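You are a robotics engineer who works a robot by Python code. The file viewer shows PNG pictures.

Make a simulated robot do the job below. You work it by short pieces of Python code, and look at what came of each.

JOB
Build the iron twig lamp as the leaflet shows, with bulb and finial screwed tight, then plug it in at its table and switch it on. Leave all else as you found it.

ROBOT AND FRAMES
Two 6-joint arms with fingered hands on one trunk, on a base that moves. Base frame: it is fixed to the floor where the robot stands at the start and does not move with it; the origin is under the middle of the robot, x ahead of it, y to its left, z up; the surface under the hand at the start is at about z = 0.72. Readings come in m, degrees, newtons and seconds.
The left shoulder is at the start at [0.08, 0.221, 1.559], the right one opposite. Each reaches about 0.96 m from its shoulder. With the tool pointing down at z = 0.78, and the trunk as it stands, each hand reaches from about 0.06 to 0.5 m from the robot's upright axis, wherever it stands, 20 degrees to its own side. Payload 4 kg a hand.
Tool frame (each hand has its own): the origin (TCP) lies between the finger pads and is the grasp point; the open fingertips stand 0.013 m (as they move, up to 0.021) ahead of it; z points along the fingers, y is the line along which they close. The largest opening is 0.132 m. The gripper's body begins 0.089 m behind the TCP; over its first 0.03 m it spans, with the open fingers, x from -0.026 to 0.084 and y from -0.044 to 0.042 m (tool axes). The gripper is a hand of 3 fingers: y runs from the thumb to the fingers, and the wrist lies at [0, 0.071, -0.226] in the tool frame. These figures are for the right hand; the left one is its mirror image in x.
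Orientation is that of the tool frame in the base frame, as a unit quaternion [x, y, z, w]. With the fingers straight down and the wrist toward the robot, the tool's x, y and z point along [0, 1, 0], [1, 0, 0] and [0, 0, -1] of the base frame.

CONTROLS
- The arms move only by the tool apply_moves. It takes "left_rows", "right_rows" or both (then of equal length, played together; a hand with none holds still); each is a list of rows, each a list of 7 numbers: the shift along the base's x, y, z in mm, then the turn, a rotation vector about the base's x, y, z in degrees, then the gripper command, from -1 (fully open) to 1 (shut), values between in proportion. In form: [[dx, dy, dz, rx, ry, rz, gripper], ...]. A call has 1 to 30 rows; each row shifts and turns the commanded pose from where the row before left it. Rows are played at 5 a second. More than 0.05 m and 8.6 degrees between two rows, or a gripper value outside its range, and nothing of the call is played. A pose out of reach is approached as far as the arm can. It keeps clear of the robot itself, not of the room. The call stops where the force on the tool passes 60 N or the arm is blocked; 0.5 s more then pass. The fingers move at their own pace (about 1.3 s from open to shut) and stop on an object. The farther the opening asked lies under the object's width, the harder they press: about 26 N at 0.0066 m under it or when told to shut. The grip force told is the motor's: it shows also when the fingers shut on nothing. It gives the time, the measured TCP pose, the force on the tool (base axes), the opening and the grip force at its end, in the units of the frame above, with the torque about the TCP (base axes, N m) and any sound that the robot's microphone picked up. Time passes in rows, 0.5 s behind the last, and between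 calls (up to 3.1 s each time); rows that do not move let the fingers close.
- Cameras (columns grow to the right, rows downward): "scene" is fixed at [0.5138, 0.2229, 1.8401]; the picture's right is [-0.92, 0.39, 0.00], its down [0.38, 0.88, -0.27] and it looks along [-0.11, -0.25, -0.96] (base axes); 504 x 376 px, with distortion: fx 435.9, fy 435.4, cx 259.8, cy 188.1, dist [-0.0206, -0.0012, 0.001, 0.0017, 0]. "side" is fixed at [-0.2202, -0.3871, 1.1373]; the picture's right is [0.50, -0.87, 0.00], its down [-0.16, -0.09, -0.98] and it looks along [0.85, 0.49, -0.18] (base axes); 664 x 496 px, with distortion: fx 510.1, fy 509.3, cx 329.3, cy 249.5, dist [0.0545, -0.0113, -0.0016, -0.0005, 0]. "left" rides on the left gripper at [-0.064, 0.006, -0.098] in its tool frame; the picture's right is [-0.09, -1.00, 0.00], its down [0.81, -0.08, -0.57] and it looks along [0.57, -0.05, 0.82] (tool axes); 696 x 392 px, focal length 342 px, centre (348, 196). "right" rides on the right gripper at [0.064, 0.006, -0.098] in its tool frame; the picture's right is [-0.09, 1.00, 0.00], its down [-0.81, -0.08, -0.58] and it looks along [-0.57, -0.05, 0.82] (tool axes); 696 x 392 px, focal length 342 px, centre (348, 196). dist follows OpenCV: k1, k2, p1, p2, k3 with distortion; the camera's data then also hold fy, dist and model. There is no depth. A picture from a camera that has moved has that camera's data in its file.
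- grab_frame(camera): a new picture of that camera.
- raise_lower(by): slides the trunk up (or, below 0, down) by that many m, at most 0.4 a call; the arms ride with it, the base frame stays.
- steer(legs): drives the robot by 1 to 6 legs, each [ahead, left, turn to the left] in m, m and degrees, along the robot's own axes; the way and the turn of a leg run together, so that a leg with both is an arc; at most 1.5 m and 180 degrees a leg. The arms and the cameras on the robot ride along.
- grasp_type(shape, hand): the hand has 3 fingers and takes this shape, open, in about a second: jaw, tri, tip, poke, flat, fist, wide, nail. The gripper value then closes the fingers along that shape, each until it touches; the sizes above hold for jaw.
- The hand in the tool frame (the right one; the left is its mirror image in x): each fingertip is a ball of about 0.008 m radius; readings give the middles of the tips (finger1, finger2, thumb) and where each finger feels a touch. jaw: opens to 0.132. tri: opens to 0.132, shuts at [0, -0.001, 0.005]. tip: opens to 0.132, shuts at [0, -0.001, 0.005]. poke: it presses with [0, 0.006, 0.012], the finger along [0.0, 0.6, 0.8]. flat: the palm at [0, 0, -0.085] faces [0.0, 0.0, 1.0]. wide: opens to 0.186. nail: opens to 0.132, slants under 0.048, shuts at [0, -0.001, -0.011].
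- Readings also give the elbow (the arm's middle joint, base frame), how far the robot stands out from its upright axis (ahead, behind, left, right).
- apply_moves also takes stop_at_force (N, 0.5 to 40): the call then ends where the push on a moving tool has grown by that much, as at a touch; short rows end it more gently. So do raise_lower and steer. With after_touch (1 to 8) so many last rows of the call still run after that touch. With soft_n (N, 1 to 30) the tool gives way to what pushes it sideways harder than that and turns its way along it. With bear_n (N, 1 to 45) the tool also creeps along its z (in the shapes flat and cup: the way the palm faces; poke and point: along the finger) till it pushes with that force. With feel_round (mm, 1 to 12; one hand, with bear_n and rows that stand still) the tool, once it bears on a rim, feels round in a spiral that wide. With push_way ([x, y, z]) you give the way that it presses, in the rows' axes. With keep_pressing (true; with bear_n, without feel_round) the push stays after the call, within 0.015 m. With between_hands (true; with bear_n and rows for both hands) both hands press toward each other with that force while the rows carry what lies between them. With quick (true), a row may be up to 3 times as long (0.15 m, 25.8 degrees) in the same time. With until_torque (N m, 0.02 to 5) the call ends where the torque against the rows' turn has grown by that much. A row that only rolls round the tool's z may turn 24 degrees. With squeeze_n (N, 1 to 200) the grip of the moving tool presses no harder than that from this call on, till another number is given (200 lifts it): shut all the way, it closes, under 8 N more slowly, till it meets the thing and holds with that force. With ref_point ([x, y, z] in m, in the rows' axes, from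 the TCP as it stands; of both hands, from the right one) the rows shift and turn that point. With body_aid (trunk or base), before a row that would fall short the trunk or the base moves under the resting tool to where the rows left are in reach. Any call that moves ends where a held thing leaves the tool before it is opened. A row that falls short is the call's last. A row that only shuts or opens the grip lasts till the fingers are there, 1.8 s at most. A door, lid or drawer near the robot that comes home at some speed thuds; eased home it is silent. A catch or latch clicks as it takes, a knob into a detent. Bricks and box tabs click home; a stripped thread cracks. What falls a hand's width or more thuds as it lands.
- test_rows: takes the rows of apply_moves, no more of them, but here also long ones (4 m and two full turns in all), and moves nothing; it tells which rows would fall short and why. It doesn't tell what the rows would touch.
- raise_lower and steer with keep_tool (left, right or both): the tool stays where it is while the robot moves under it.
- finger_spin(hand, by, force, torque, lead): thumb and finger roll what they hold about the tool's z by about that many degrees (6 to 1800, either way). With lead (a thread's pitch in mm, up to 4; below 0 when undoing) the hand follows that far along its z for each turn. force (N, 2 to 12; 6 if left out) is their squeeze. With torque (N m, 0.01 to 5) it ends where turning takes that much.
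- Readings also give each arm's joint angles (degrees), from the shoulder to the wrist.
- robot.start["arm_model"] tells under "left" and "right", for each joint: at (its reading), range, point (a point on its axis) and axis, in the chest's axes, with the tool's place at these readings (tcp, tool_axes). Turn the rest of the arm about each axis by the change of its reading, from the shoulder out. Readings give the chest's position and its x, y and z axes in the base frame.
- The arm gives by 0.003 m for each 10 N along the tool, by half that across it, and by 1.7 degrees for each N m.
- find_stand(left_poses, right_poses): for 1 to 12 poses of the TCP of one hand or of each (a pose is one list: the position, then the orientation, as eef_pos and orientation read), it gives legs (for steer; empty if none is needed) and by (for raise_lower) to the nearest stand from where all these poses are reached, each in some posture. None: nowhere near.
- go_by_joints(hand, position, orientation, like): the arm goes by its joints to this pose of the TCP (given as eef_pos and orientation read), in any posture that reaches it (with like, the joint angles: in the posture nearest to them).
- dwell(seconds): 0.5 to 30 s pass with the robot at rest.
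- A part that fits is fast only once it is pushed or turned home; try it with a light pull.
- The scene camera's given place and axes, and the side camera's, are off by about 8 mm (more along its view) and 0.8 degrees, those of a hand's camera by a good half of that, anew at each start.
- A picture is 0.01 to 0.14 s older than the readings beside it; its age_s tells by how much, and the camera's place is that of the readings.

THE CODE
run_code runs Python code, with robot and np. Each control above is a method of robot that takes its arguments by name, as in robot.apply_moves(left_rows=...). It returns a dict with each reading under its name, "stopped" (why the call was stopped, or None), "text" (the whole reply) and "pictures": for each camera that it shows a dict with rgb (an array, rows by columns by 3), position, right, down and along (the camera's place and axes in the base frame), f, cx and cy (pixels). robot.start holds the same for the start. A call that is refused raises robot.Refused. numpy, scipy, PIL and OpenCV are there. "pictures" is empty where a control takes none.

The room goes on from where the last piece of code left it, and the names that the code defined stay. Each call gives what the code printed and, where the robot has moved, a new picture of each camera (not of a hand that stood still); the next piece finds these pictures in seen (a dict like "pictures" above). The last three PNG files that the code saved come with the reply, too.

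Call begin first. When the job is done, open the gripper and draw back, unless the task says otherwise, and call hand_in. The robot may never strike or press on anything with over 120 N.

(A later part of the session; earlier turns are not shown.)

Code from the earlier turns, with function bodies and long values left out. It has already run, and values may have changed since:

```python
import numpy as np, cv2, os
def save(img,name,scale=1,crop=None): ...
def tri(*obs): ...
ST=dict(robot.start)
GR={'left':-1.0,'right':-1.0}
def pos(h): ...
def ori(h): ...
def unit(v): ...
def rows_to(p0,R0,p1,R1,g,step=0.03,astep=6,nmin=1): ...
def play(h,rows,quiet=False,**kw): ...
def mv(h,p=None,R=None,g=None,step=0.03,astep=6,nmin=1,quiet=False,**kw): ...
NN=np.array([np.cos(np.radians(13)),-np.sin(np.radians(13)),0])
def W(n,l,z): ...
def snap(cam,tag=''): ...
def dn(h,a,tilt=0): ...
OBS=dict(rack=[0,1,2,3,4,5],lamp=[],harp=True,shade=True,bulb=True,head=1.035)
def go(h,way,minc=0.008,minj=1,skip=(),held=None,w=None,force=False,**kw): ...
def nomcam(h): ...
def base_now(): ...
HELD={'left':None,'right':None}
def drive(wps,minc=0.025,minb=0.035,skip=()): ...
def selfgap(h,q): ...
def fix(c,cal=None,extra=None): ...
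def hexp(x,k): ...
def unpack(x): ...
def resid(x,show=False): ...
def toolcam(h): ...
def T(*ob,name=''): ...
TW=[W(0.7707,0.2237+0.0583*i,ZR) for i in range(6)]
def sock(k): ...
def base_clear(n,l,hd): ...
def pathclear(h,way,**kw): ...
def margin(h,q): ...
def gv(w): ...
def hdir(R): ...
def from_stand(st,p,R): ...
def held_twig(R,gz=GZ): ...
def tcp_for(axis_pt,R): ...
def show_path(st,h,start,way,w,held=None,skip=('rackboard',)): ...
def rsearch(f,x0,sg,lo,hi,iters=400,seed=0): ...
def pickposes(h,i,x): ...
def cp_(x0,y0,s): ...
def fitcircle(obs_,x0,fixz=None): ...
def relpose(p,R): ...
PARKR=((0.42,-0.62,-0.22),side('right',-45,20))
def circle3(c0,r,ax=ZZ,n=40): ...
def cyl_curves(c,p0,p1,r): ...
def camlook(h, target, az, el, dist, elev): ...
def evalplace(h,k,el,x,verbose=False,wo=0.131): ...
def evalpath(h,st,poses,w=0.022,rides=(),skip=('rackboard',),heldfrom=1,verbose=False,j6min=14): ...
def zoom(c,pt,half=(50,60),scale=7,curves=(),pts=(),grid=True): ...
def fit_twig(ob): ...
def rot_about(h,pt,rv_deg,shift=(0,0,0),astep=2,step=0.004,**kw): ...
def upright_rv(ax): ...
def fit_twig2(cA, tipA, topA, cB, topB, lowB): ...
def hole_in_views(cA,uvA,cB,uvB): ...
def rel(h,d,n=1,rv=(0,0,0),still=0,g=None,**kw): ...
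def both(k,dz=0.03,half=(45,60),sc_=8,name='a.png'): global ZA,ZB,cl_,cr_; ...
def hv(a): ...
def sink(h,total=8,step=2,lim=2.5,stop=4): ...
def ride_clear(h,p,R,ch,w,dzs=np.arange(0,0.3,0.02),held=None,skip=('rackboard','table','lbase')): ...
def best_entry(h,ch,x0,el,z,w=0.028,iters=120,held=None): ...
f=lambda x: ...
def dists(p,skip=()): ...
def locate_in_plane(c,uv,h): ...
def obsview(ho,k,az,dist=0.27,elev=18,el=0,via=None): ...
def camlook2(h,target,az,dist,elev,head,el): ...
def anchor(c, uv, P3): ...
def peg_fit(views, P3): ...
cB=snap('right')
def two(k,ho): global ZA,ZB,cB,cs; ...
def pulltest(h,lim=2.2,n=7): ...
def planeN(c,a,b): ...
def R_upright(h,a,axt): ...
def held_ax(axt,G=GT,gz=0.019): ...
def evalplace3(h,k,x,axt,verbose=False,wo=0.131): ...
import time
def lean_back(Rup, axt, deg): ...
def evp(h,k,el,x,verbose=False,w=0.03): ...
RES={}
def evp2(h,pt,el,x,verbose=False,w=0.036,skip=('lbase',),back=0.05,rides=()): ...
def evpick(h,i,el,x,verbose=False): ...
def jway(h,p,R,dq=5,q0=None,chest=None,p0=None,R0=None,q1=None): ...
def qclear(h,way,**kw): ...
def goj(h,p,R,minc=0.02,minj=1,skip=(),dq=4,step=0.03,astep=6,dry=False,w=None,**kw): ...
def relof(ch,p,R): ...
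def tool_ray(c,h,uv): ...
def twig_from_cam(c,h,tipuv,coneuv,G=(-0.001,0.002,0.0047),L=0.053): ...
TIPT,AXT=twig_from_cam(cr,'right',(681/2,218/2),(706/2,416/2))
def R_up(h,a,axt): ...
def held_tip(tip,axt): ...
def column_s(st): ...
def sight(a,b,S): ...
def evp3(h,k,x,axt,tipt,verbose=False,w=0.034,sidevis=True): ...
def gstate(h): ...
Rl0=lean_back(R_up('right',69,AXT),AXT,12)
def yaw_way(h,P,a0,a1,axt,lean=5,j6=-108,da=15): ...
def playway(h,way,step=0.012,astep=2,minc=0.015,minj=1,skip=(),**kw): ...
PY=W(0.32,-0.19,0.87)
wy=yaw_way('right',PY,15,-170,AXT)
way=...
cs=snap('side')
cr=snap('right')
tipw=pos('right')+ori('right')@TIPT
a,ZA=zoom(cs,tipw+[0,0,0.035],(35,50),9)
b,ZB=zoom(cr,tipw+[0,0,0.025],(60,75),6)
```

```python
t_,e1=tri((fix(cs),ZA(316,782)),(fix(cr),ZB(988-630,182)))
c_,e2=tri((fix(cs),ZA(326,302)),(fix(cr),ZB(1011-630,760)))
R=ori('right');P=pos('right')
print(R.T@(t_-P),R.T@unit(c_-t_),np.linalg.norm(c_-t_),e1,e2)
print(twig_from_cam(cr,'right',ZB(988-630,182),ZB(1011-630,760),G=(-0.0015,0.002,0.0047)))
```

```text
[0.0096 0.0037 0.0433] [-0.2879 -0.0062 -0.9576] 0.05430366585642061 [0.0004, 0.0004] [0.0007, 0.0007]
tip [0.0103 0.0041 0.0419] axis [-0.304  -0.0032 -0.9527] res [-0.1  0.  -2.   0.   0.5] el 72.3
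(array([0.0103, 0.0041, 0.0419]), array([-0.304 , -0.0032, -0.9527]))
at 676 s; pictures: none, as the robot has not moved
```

```python
TIPT=np.array([0.010,0.004,0.0425]);AXT=unit([-0.296,-0.005,-0.955]);HELD['right']=held_tip(TIPT,AXT)
for a in (180,186,192):
    print(a,evp3('right',0,[-0.07,-0.153,38,1.42,a],AXT,TIPT,True))
Rl=lean_back(R_up('right',186,AXT),AXT,5)
playway('right',[(W(0.36,-0.17,0.99),Rl)])
drive([(-0.07,-0.153,38.1,0)])
playway('right',[(W(0.55,-0.15,1.02),Rl)])
drive([(*base_now(),1.42-ST['chest position'][2])])
gstate('right')
```

```text
[0.488 0.019 0.794] 0 q [ 10.  18.   0.  68.  43. -81. 118.] fing 0.009 ltw5 body 0.020 ('ltw1', 1) held 1.000 ()
    [0.488 0.019 0.819] 0 q [ 10.  17.   0.  73.  43. -85. 121.] fing 0.003 ltw5 body 0.020 ('ltw1', 1) held 1.000 ()
    [0.538 0.019 0.794] 0 q [ 12.  26.   0.  54.  44. -80. 113.] fing 0.053 ltw5 body 0.061 ('head', 32) held 1.000 ()
    [0.538 0.019 0.844] 0 q [ 12.  24.   0.  66.  43. -87. 120.] fing 0.046 ltw5 body 0.068 ('ltw1', 1) held 1.000 ()
   sight 0.044
180 0.01582392073854504
    [0.487 0.019 0.794] 0 q [ 10.  19.   0.  65.  43. -85. 114.] fing 0.007 ltw1 body 0.017 ('ltw1', 1) held 1.000 ()
    [0.487 0.019 0.819] 0 q [ 10.  19.   0.  70.  43. -88. 117.] fing -0.000 ltw1 body 0.017 ('ltw1', 1) held 1.000 ()
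    [0.537 0.024 0.794] 0 q [ 12.  29.   0.  50.  44. -82. 108.] fing 0.055 ltw1 body 0.059 ('head', 32) held 1.000 ()
    [0.537 0.024 0.844] 0 q [ 12.  27.   0.  62.  43. -89. 115.] fing 0.046 ltw1 body 0.063 ('ltw1', 1) held 1.000 ()
   sight 0.044
186 0.006016529990390125
    [0.487 0.019 0.794] 0 q [  9.  21.   0.  63.  43. -88. 109.] fing 0.002 ltw1 body 0.013 ('ltw1', 1) held 1.000 ()
    [0.487 0.019 0.819] 0 q [  9.  20.   0.  68.  43. -91. 112.] fing -0.006 ltw1 body 0.013 ('ltw1', 1) held 1.000 ()
    [0.536 0.03  0.794] 0 q [ 11.  31.   0.  46.  43. -84. 103.] fing 0.049 ltw1 body 0.057 ('ltw1', 1) held 1.000 ()
    [0.536 0.03  0.844] 0 q [ 10.  29.   0.  59.  43. -92. 111.] fing 0.040 ltw1 body 0.058 ('ltw1', 1) held 1.000 ()
   sight 0.044
192 -0.01242186294615264
-> [ 0.36 -0.17  0.99] q [  31.    4.    0.   91.   44. -111.  109.] jm 4 jump 2 | body 0.087 ('head', 5) | fing 0.088 ('head', 42) | held 0.120 ('table', 0)
  clear 0.087 jm 4
right pos [ 0.3126 -0.2469  0.9893] F [-0.8, 0.5, -0.7] T [0.04, 0.01, 0.0] w 0.0024 gf 9.2 q [31.4, 3.8, 0.0, 91.5, 43.9, -111.1, 108.4] stopped: None
  drive [-0.07  -0.153 38.1    0.   ] base 0.221 [('0.418', 'rear', 77), ('0.073', 'head', 42), ('0.510', 'head', 3)]
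base [-0.068 -0.153 38.   ] chest z 1.5754
-> [ 0.55 -0.15  1.02] q [  30.   22.    0.   71.   43. -109.  108.] jm 4 jump 3 | body 0.108 ('conduit', 11) | fing 0.080 ('head', 42) | held 0.099 ('ltw5', 0)
  clear 0.084 jm 4
right pos [ 0.5052 -0.2696  1.0169] F [0.5, 0.0, -0.1] T [-0.03, 0.0, -0.01] w 0.0025 gf 8.2 q [30.6, 22.0, 0.0, 71.9, 43.8, -109.2, 107.8] stopped: None
  drive [-0.0685 -0.1535 38.     -0.1537] base 0.220 [('0.428', 'grey', 36), ('0.085', 'ltw5', 42), ('0.419', 'head', 3)]
base [-0.069 -0.153 38.   ] chest z 1.4214
right 0.0025 8.7 [[0.0051, 0.0005, 0.0051], [-0.007, 0.0057, 0.0038], [-0.0005, -0.0031, 0.0047]]
at 685 s; pictures: scene, right, left, side
```

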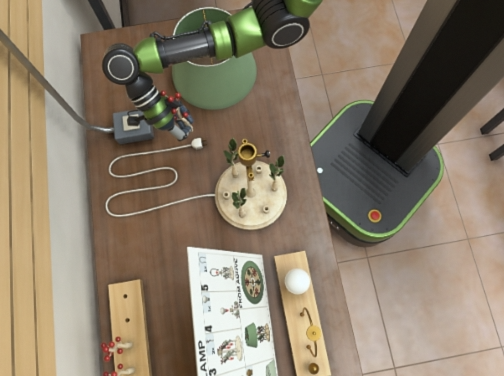

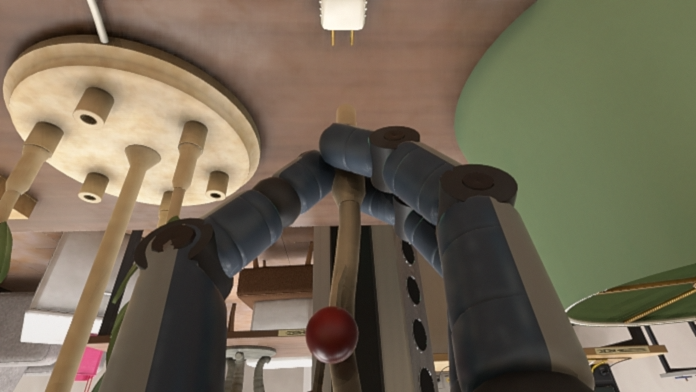

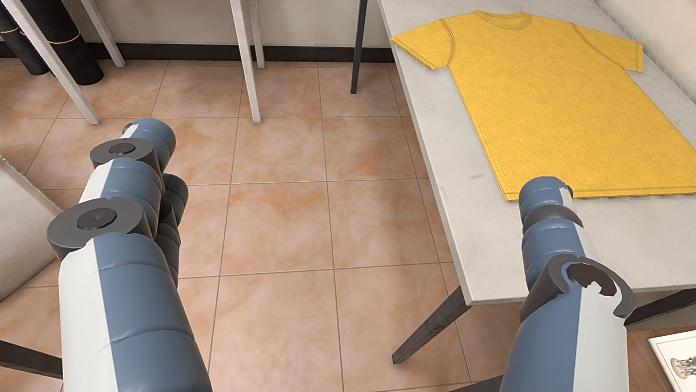

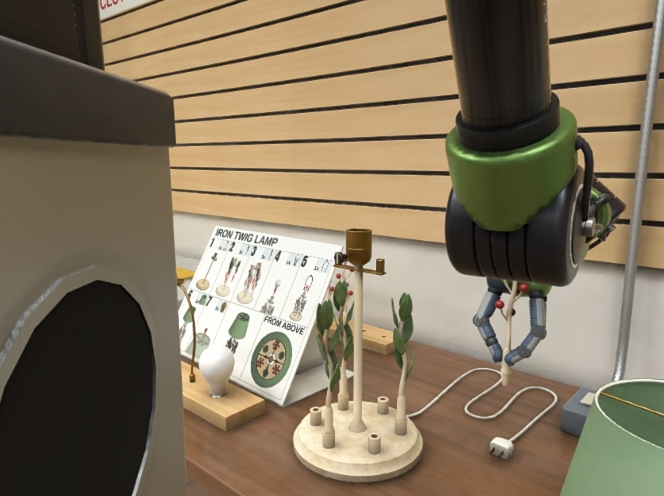

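```python
Rp=R_up('right',179,AXT);php=sock(0)+[0,0,0.007]-Rp@TIPT
playway('right',[(php+0.06*NN+[0,0,0.015],Rp)],minc=0.015)
playway('right',[(php+0.02*NN+[0,0,0.002],Rp),(php,Rp)],minc=0.003,skip=('lbase',),step=0.005,stop_at_force=4)
def two2(k,h,dz=0.0):
    global cB,cs,ZA,ZB
    cB=snap(h);cs=snap('side')
    a,ZA=zoom(cs,sock(k)+[0,0,0.02],(22,30),16);b,ZB=zoom(cB,sock(k)+[0,0,0.012],(45,40),12)
    save(np.hstack([a,b]),'a.png')
two2(0,'right')
```

```text
-> [0.548 0.019 0.833] q [ 13.  26.   0.  62.  43. -84. 118.] jm 8 jump 2 | body 0.075 ('ltw5', 0) | fing 0.051 ('ltw5', 16) | held 0.048 ('ltw5', 9)
  clear 0.048 jm 8
right pos [ 0.5367 -0.1057  0.8315] F [0.0, 0.4, 0.2] T [-0.06, -0.04, 0.02] w 0.0025 gf 8.7 q [13.2, 24.9, 0.0, 63.3, 43.4, -85.0, 118.2] stopped: None
  -> [0.488 0.019 0.818] q [ 10.  17.   0.  73.  43. -84. 122.] jm 31 jump 2 | body 0.021 ('ltw1', 1) | fing 0.007 ('ltw5', 24) | held 0.016 ('ltw1', 9)
  clear 0.011 jm 31
right pos [ 0.4799 -0.0907  0.8187] F [0.1, 0.6, -0.6] T [-0.01, 0.03, 0.01] w 0.0025 gf 9.2 q [10.1, 15.6, 0.0, 74.6, 43.1, -84.4, 121.9] stopped: None
crop origin 360 356 scale 16
crop origin 301 72 scale 12
at 692 s; pictures: scene, right, side, a.png
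```

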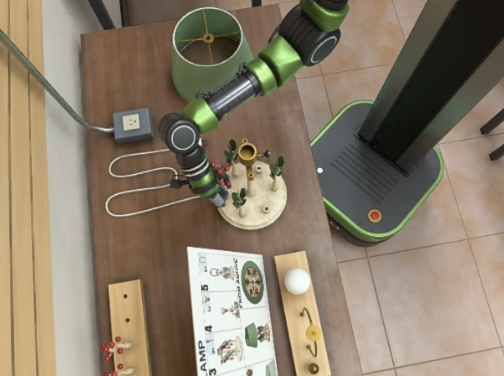

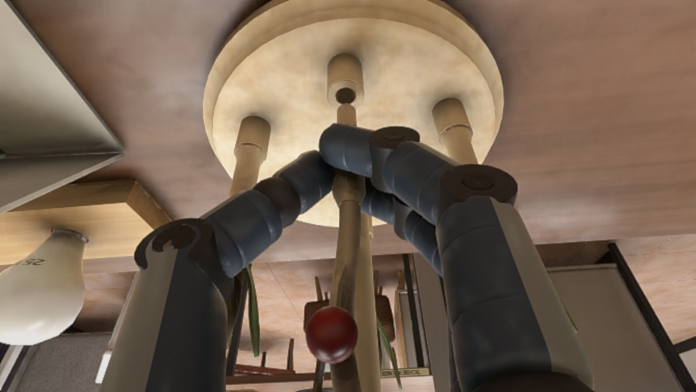

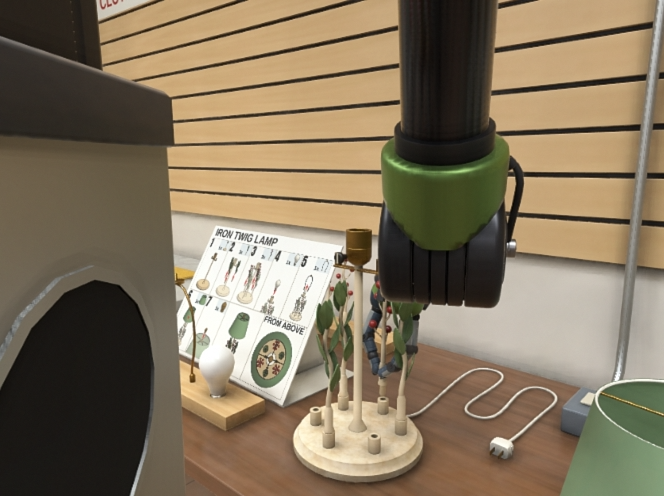

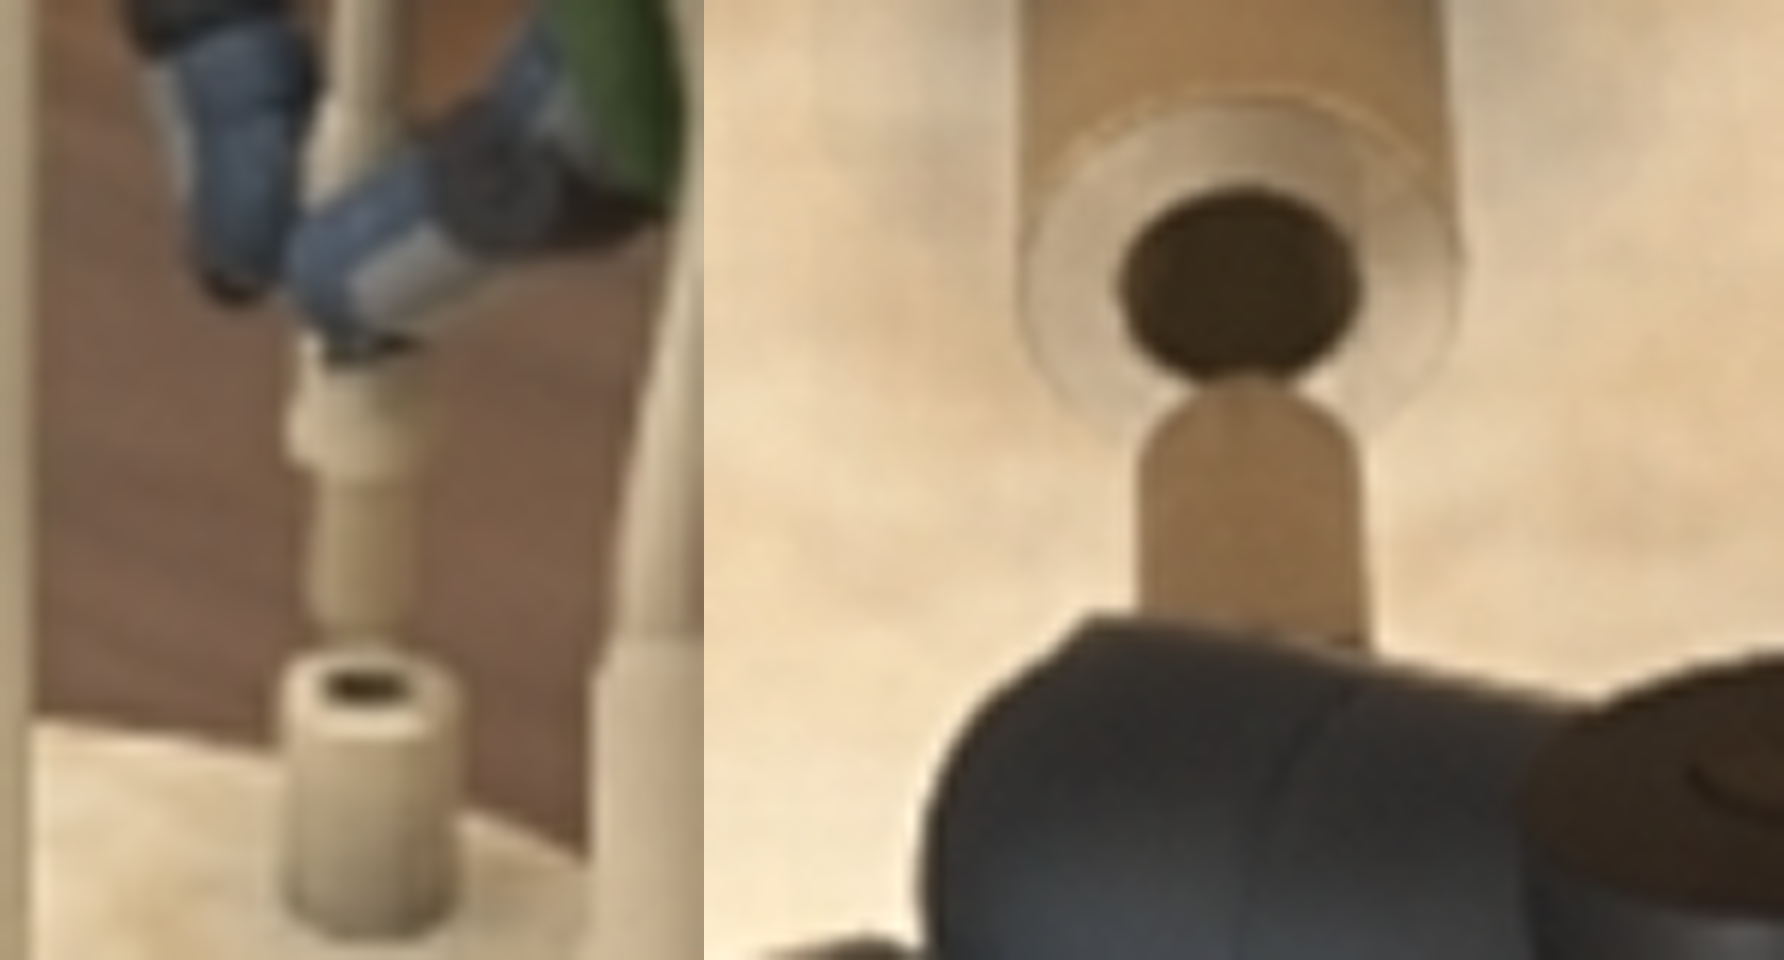

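```python
tip,ax=peg_fit([(cs,ZA(368,687),ZA(361,626),ZA(365,110)),(cB,ZB(1241-704,287),ZB(1249-704,440),ZB(1254-704,620))],sock(0))
d=sock(0)-tip; d[2]=0
rel('right',d*1000,2,quiet=True)
sink('right',total=14,step=2)
two2(0,'right')
```

```text
tip-hole nl mm [-1.6 -0.1  7. ] [0.0001, 0.0001] lean [-0.3  0.3]
sank 0.4 [-0.03, 0.39, -0.75] None
sank 3.6 [-0.11, 0.36, -0.34] None
sank 4.9 [0.11, 0.18, -0.51] None
sank 6.9 [0.19, -0.18, -0.56] None
sank 8.5 [0.02, 0.12, -0.96] None
sank 11.1 [0.07, -0.14, -0.54] None
sank 12.9 [0.51, -0.48, -0.39] None
crop origin 360 356 scale 16
crop origin 303 93 scale 12
at 702 s; pictures: scene, right, side, a.png
```

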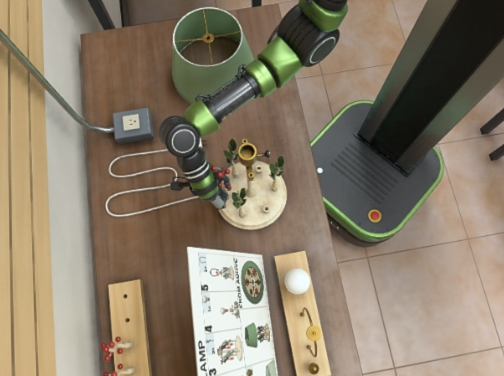

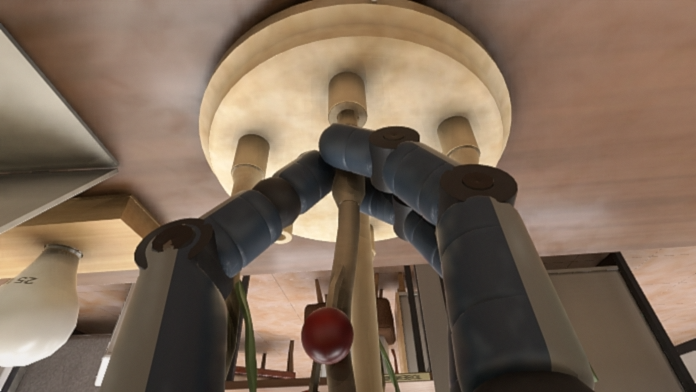

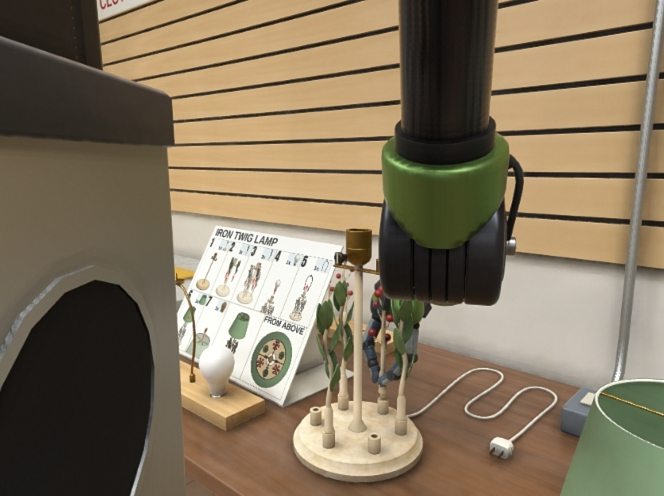

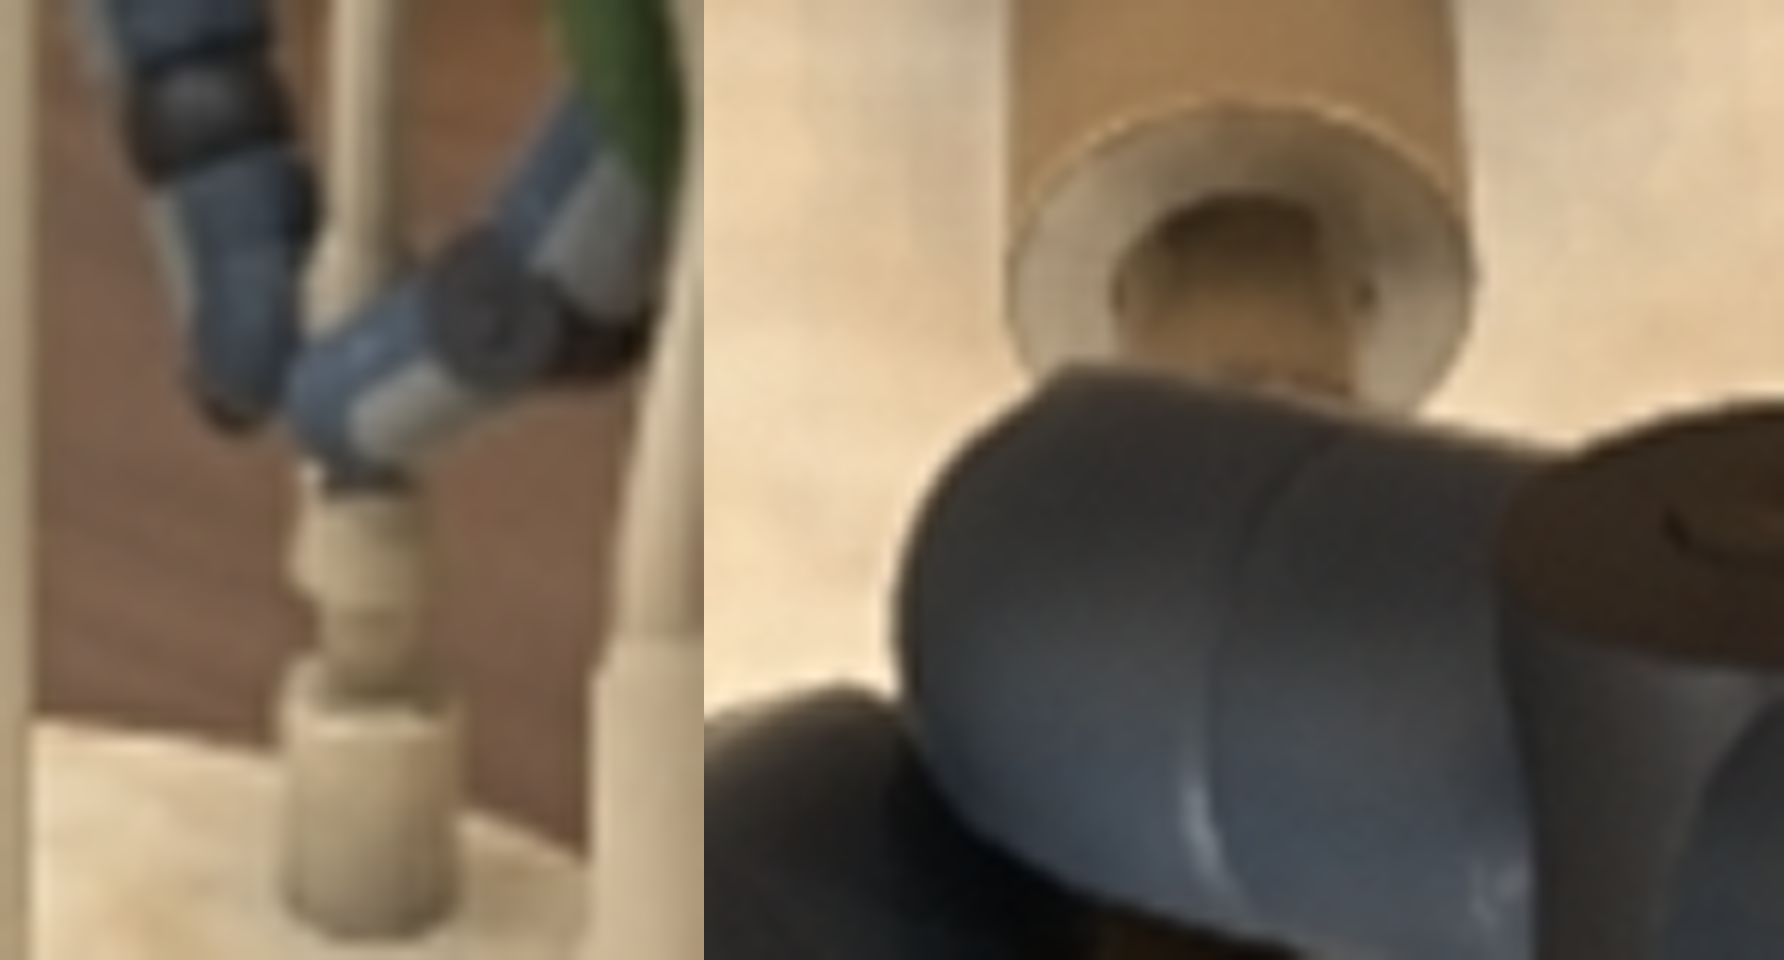

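```python
r=sink('right',total=20,step=2,lim=5.5,stop=9)
two2(0,'right'); c1=cs
print(pulltest('right',lim=2.2,n=8))
two2(0,'right');gstate('right')
```

```text
sank 1.9 [0.11, -0.21, -0.44] None
sank 3.7 [-0.09, -0.17, -0.3] None
sank 5.9 [-0.17, 0.4, -0.21] None
sank 8.2 [0.07, 0.15, -0.69] None
sank 10.7 [-0.12, 0.42, -0.44] None
sank 12.6 [0.35, 0.31, 0.0] None
sank 12.7 [-0.95, -0.31, 4.35] None
sank 13.0 [-1.9, -0.37, 8.29] None
crop origin 360 356 scale 16
crop origin 304 117 scale 12
up 0.1 [-2.38, -0.18, 7.17]
up 0.2 [-1.66, -0.55, 5.28]
up 0.8 [-1.1, 0.22, 0.44]
up 0.9 [-0.86, 0.71, -0.64]
up 1.0 [-0.45, 0.98, -3.26]
True
crop origin 360 356 scale 16
crop origin 302 115 scale 12
right 0.0018 9.9 [[0.0043, 0.0013, 0.0057], [-0.0078, 0.0068, 0.0038], [-0.001, -0.0035, 0.0041]]
at 716 s; pictures: scene, right, side, a.png
```

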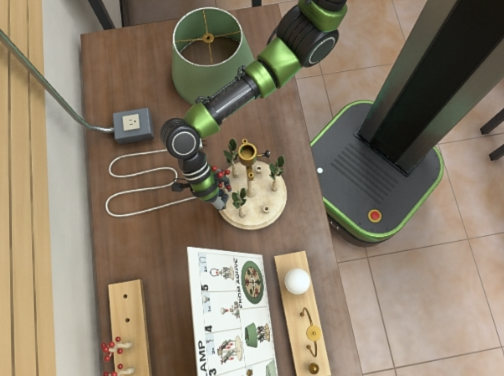

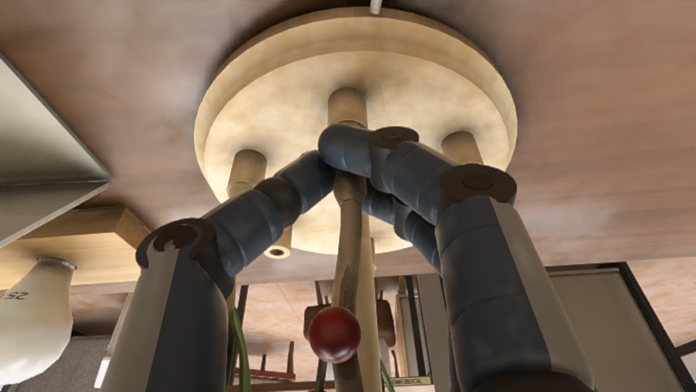

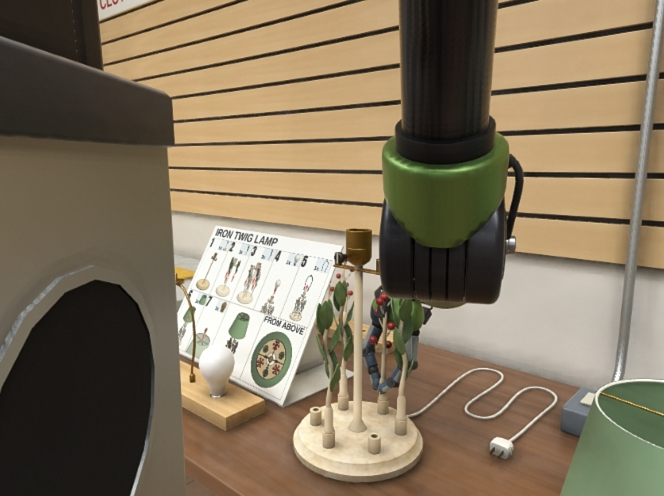

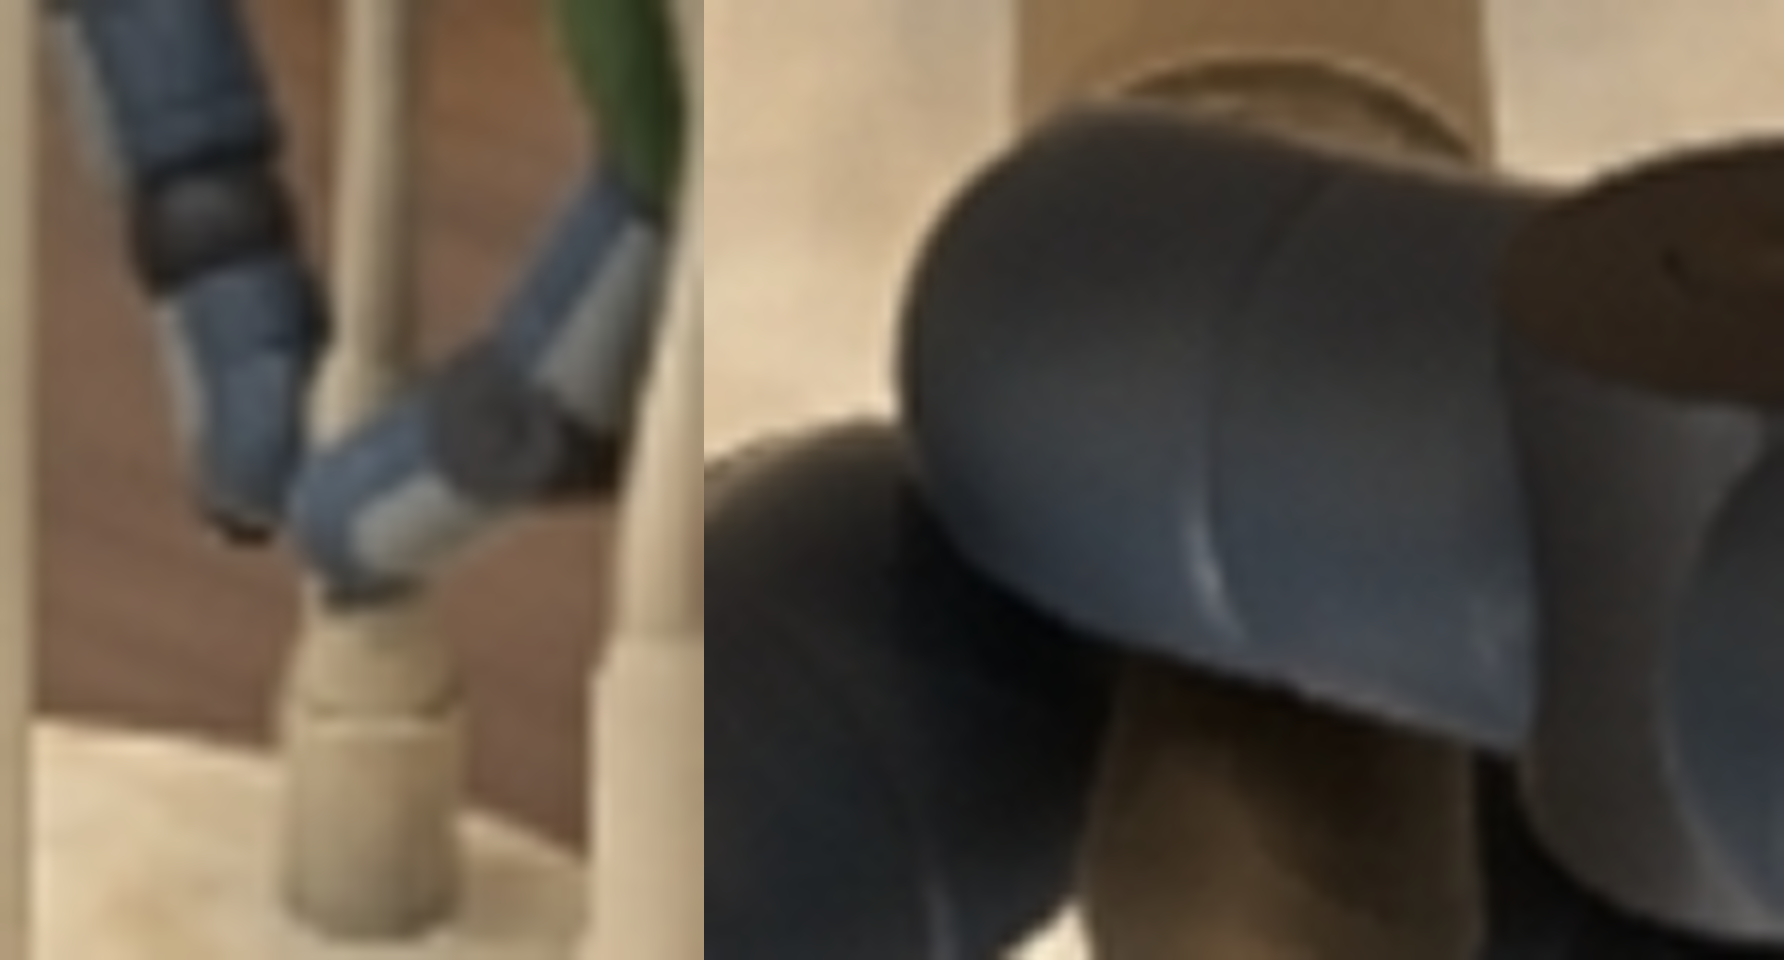

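```python
HELD['right']=None
R=ori('right');P=pos('right')
rel('right',(0,0,0),1,g=gv(0.026),still=3)
r=mv('right',P+0.03*NN+[0,0,0.002],R,step=0.004,stop_at_force=4)
if not r['stopped']: r=mv('right',P+0.075*NN+[0,0,0.02],R,step=0.008,stop_at_force=4)
OBS['lamp']=[5,1,3,0]
```

```text
right pos [ 0.4795 -0.0906  0.7923] F [0.1, -0.1, 0.1] T [-0.01, 0.01, -0.01] w 0.0269 gf 0.0 q [10.1, 16.5, 0.0, 69.1, 43.5, -81.0, 118.7] stopped: None
right pos [ 0.5094 -0.0974  0.7959] F [-0.2, 0.4, 0.1] T [0.0, -0.01, -0.03] w 0.0269 gf 0.0 q [11.8, 21.5, 0.0, 62.4, 43.8, -80.9, 116.2] stopped: None
right pos [ 0.5535 -0.1092  0.8111] F [0.0, 0.1, -0.2] T [0.01, 0.01, -0.02] w 0.0269 gf 0.0 q [13.9, 28.8, 0.0, 53.4, 43.9, -81.2, 113.6] stopped: None
at 723 s; pictures: scene, right, side
```

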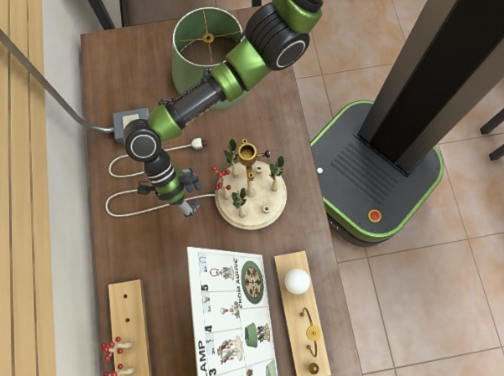

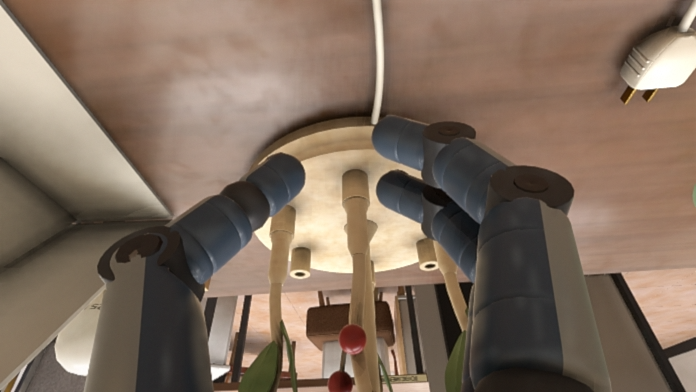

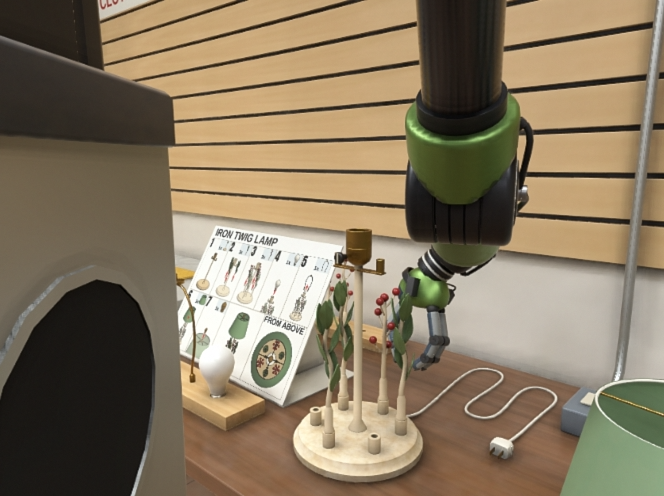

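```python
def evpick2(h,i,x,rack,verbose=False,w=0.03,back=0.045):
    old=list(OBS['rack']);OBS['rack']=rack
    try:
        st=x[:4];a,el=x[4:6]
        R=dn(h,a,90-el);pg=tcp_for(TW[i]+[0,0,0.0205],R)
        bk=pg-back*hdir(R)
        return evalpath(h,st,[(pg,R),(pg+[0,0,.03],R),(bk,R),(bk+[0,0,.04]-0.01*NN,R)],w=w,skip=('rackboard',),heldfrom=9,verbose=verbose,j6min=16,rides=(0.07,0.14,0.2))
    finally: OBS['rack']=old
t=time.time()
for h,i,rack,x0s in (('right',2,[3],[[0.12,-0.05,40,1.45,70,58],[0.1,0.2,10,1.5,50,58]]),('left',3,[2],[[0.0,0.55,-40,1.45,-70,58],[0.1,0.35,-10,1.5,-50,58]]),('left',2,[],[[0.1,0.3,-10,1.5,-50,58],[0.1,0.2,-10,1.5,-10,58]]),('right',3,[],[[0.1,0.3,10,1.5,50,58],[0.1,0.4,10,1.5,10,58]])):
    for seed,x0 in enumerate(x0s):
        fx,x=rsearch(lambda x:evpick2(h,i,x,rack),x0,[.03,.04,8,.03,8,3],[-0.4,-0.6,-100,1.15,-120,50],[0.2,0.8,130,1.56,120,64],iters=260,seed=seed)
        print(h,i,round(fx,4),np.round(x,3),round(time.time()-t));RES[h,i,seed]=x
```

```text
right 2 0.0251 [ 0.131  0.138 36.253  1.534 79.727 64.   ] 5
right 2 -0.0265 [ 0.099  0.204 -1.368  1.402 56.074 58.181] 9
left 3 0.0122 [ -0.073   0.352 -44.186   1.425 -83.834  62.668] 15
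left 3 -0.027 [ -0.028   0.158 -21.05    1.431 -11.193  62.674] 18
left 2 0.0295 [  0.105   0.172 -21.574   1.526 -85.11   62.769] 25
left 2 0.0358 [ 0.2    0.203 -6.782  1.513 36.163 64.   ] 33
right 3 -0.9 [ 0.089  0.22   0.627  1.5   50.    58.   ] 33
right 3 -0.9 [ 0.014  0.209 11.749  1.543 40.617 52.505] 34
at 723 s; pictures: none, as the robot has not moved
```

```python
t=time.time()
for h,i,rack,x0s in (('right',2,[3],[[0.131,0.138,36,1.534,80,64],[0.15,0.0,30,1.5,70,64]]),('right',3,[],[[0.131,0.2,36,1.534,80,64],[0.19,0.35,5,1.5,-30,64],[0.19,0.45,0,1.5,10,64]]),('left',3,[],[[0.105,0.23,-21,1.526,-85,63],[0.19,0.25,-7,1.51,36,64],[0.19,0.2,0,1.51,0,64]])):
    for seed,x0 in enumerate(x0s):
        fx,x=rsearch(lambda x:evpick2(h,i,x,rack),x0,[.03,.04,8,.03,8,3],[-0.4,-0.6,-100,1.15,-120,50],[0.2,0.8,130,1.56,120,65],iters=300,seed=seed)
        print(h,i,round(fx,4),np.round(x,3),round(time.time()-t));RES[h,i,seed]=x
        if seed==0 or fx>0.03: evpick2(h,i,x,rack,True)
```

```text
right 2 0.0274 [ 0.131  0.138 36.     1.534 79.879 65.   ] 7
    [0.77  0.338 0.768] 0 q [  1.  26.   0.  26. -61. -15. -71.] fing 0.018 wall body 0.030 ('wall', 5) held 1.000 ()
    [0.77  0.338 0.798] 0 q [  1.  18.   0.  45. -36. -23. -97.] fing 0.018 wall body 0.030 ('wall', 5) held 1.000 ()
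    [0.762 0.294 0.768] 0 q [  5.  16.   0.  42. -38. -16. -97.] fing 0.025 wall body 0.021 ('leaflet', 34) held 1.000 ()
    [0.752 0.294 0.808] 0 q [   5.    9.    0.   60.  -25.  -26. -111.] fing 0.035 wall body 0.031 ('leaflet', 35) held 1.000 ()
    [0.752 0.294 0.808] 0.07 q [   5.    9.    0.   60.  -25.  -26. -111.] fing 0.035 wall body 0.032 ('wall', 5) held 1.000 ()
    [0.752 0.294 0.808] 0.14 q [   5.    9.    0.   60.  -25.  -26. -111.] fing 0.020 wall body 0.032 ('wall', 5) held 1.000 ()
    [0.752 0.294 0.808] 0.2 q [   5.    9.    0.   60.  -25.  -26. -111.] fing 0.020 wall body 0.032 ('wall', 5) held 1.000 ()
right 2 0.0145 [ 0.027  0.093 47.734  1.464 84.908 58.65 ] 17
right 3 0.0226 [ 0.105  0.155 40.946  1.517 80.416 63.708] 20
    [0.77  0.397 0.768] 0 q [  5.  30.   0.  20. -66. -14. -65.] fing 0.017 wall body 0.029 ('wall', 5) held 1.000 ()
    [0.77  0.397 0.798] 0 q [  5.  22.   0.  42. -35. -23. -97.] fing 0.017 wall body 0.029 ('wall', 5) held 1.000 ()
    [0.763 0.352 0.768] 0 q [  9.  19.   0.  40. -36. -17. -98.] fing 0.025 wall body 0.016 ('leaflet', 34) held 1.000 ()
    [0.753 0.352 0.808] 0 q [   9.   12.    0.   58.  -23.  -27. -112.] fing 0.035 wall body 0.026 ('leaflet', 35) held 1.000 ()
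    [0.753 0.352 0.808] 0.07 q [   9.   12.    0.   58.  -23.  -27. -112.] fing 0.035 wall body 0.032 ('wall', 5) held 1.000 ()
    [0.753 0.352 0.808] 0.14 q [   9.   12.    0.   58.  -23.  -27. -112.] fing 0.020 wall body 0.032 ('wall', 5) held 1.000 ()
    [0.753 0.352 0.808] 0.2 q [   9.   12.    0.   58.  -23.  -27. -112.] fing 0.020 wall body 0.032 ('wall', 5) held 1.000 ()
right 3 -0.9 [ 0.165  0.153  5.551  1.536  0.617 65.   ] 21
right 3 -0.9 [  0.177   0.212 -14.178   1.518 -18.303  64.114] 22
left 3 0.0295 [  0.118   0.24  -13.715   1.525 -85.01   63.851] 32
    [0.771 0.401 0.768] 0 q [ 21.  27.   0.  25.  67. -23. 131.] fing 0.016 wall body 0.024 ('wall', 5) held 1.000 ()
    [0.771 0.401 0.798] 0 q [ 21.  20.   0.  44.  47. -30. 153.] fing 0.016 wall body 0.024 ('wall', 5) held 1.000 ()
    [0.767 0.445 0.768] 0 q [ 27.  30.   0.  20.  71. -27. 122.] fing 0.019 wall body 0.024 ('leaflet', 35) held 1.000 ()
    [0.757 0.445 0.808] 0 q [ 27.  17.   0.  50.  47. -36. 150.] fing 0.029 wall body 0.026 ('leaflet', 35) held 1.000 ()
    [0.757 0.445 0.808] 0.07 q [ 27.  17.   0.  50.  47. -36. 150.] fing 0.029 wall body 0.023 ('wall', 5) held 1.000 ()
    [0.757 0.445 0.808] 0.14 q [ 27.  17.   0.  50.  47. -36. 150.] fing 0.014 wall body 0.023 ('wall', 5) held 1.000 ()
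    [0.757 0.445 0.808] 0.2 q [ 27.  17.   0.  50.  47. -36. 150.] fing 0.014 wall body 0.023 ('wall', 5) held 1.000 ()
left 3 0.0445 [  0.17    0.202 -19.653   1.524  46.918  60.567] 39
    [0.769 0.397 0.768] 0 q [  4.  26.   0.  25. -40. -84.  -1.] fing 0.046 wall body 0.038 ('wall', 11) held 1.000 ()
    [0.769 0.397 0.798] 0 q [  4.  19.   0.  44. -39. -93.  -8.] fing 0.046 wall body 0.038 ('wall', 11) held 1.000 ()
    [0.738 0.364 0.768] 0 q [ -1.  20.   0.  36. -36. -90.  -0.] fing 0.076 wall body 0.037 ('leaflet', 33) held 1.000 ()
    [0.728 0.364 0.808] 0 q [  -1.   12.    0.   57.  -37. -100.   -7.] fing 0.083 leaflet body 0.040 ('leaflet', 34) held 1.000 ()
    [0.728 0.364 0.808] 0.07 q [  -1.   12.    0.   57.  -37. -100.   -7.] fing 0.082 wall body 0.061 ('leaflet', 5) held 1.000 ()
    [0.728 0.364 0.808] 0.14 q [  -1.   12.    0.   57.  -37. -100.   -7.] fing 0.071 wall body 0.064 ('leaflet', 3) held 1.000 ()
    [0.728 0.364 0.808] 0.2 q [  -1.   12.    0.   57.  -37. -100.   -7.] fing 0.071 wall body 0.079 ('wall', 11) held 1.000 ()
left 3 0.0328 [ 0.196  0.142 -1.671  1.52  36.64  65.   ] 48
    [0.769 0.397 0.768] 0 q [ -8.  30.   0.  21. -44. -76. -14.] fing 0.048 wall body 0.048 ('wall', 11) held 1.000 ()
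    [0.769 0.397 0.798] 0 q [ -8.  21.   0.  42. -43. -85. -22.] fing 0.048 wall body 0.048 ('wall', 11) held 1.000 ()
    [0.733 0.371 0.768] 0 q [-12.  19.   0.  40. -41. -84. -16.] fing 0.083 leaflet body 0.026 ('leaflet', 34) held 1.000 ()
    [0.723 0.371 0.808] 0 q [-13.  12.   0.  59. -41. -93. -24.] fing 0.084 leaflet body 0.034 ('leaflet', 34) held 1.000 ()
    [0.723 0.371 0.808] 0.07 q [-13.  12.   0.  59. -41. -93. -24.] fing 0.088 leaflet body 0.057 ('leaflet', 3) held 1.000 ()
    [0.723 0.371 0.808] 0.14 q [-13.  12.   0.  59. -41. -93. -24.] fing 0.079 wall body 0.051 ('leaflet', 3) held 1.000 ()
    [0.723 0.371 0.808] 0.2 q [-13.  12.   0.  59. -41. -93. -24.] fing 0.079 wall body 0.089 ('leaflet', 3) held 1.000 ()
at 723 s; pictures: none, as the robot has not moved
```

```python
R=ori('right')
playway('right',[(W(0.58,-0.08,0.85),R)],step=0.02,minc=0.02)
cplug1=snap('right')
playway('right',[(W(0.60,-0.14,0.85),R)],step=0.02,minc=0.02)
cplug2=snap('right')
save(np.vstack([cplug1['rgb'],cplug2['rgb']]),'a.png',scale=2)
drive([(*base_now(),0.15)])
playway('right',[(W(0.50,-0.17,1.02),R)],step=0.02,minc=0.02)
goj('right',*relpose(*PARKR),dry=True)
```

```text
-> [ 0.58 -0.08  0.85] q [ 24.  25.   0.  66.  43. -95. 112.] jm 20 jump 2 | body 0.058 ('ltw0', 1) | fing 0.051 ('ltw0', 19)
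  clear 0.055 jm 20
right pos [ 0.5466 -0.2082  0.8513] F [0.5, -0.5, 0.3] T [-0.03, 0.01, -0.01] w 0.0269 gf 0.0 q [24.3, 24.2, 0.0, 67.5, 43.5, -95.1, 112.5] stopped: None
-> [ 0.6  -0.14  0.85] q [ 31.  27.   0.  63.  43. -98. 107.] jm 17 jump 2 | body 0.084 ('conduit', 11) | fing 0.083 ('ltw0', 41)
  clear 0.084 jm 17
right pos [ 0.5525 -0.2712  0.8506] F [0.3, -0.1, -0.5] T [0.04, 0.0, 0.03] w 0.0269 gf 0.0 q [31.0, 26.0, 0.0, 64.4, 42.9, -98.8, 106.8] stopped: None
  drive [-0.0685 -0.1535 38.      0.15  ] base 0.220 [('0.433', 'rear', 77), ('0.085', 'conduit', 61), ('0.432', 'head', 3)]
base [-0.069 -0.153 38.   ] chest z 1.5698
-> [ 0.5  -0.17  1.02] q [  33.   10.    0.   91.   44. -108.  113.] jm 7 jump 4 | body 0.097 ('conduit', 11) | fing 0.103 ('ltw5', 36)
  clear 0.097 jm 7
right pos [ 0.4482 -0.2778  1.0201] F [0.0, -0.2, 0.7] T [-0.02, 0.01, 0.0] w 0.0269 gf 0.0 q [33.3, 8.9, 0.0, 92.6, 44.5, -108.3, 112.8] stopped: None
-> [ 0.524 -0.18   1.035] q [  35.    9.    0.   95.   45. -106.  109.] jm 8 jump 2 | body 0.171 ('conduit', 3) | fing 0.116 ('ltw5', 36) 
  -> [ 0.59  -0.223  1.095] q [  43.    8.    0.  105.   49. -100.   97.] jm 14 jump 2 | body 0.152 ('conduit', 3) | fing 0.194 ('shade', 16) 
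  -> [ 0.643 -0.384  1.35 ] q [ 64.   5.   0. 132.  58. -83.  67.] jm 15 jump 1 | body 0.232 ('wall', 3) | fing 0.172 ('wall', 0)
  clear 0.120 jm 8
at 730 s; pictures: scene, right, left, side, a.png
```

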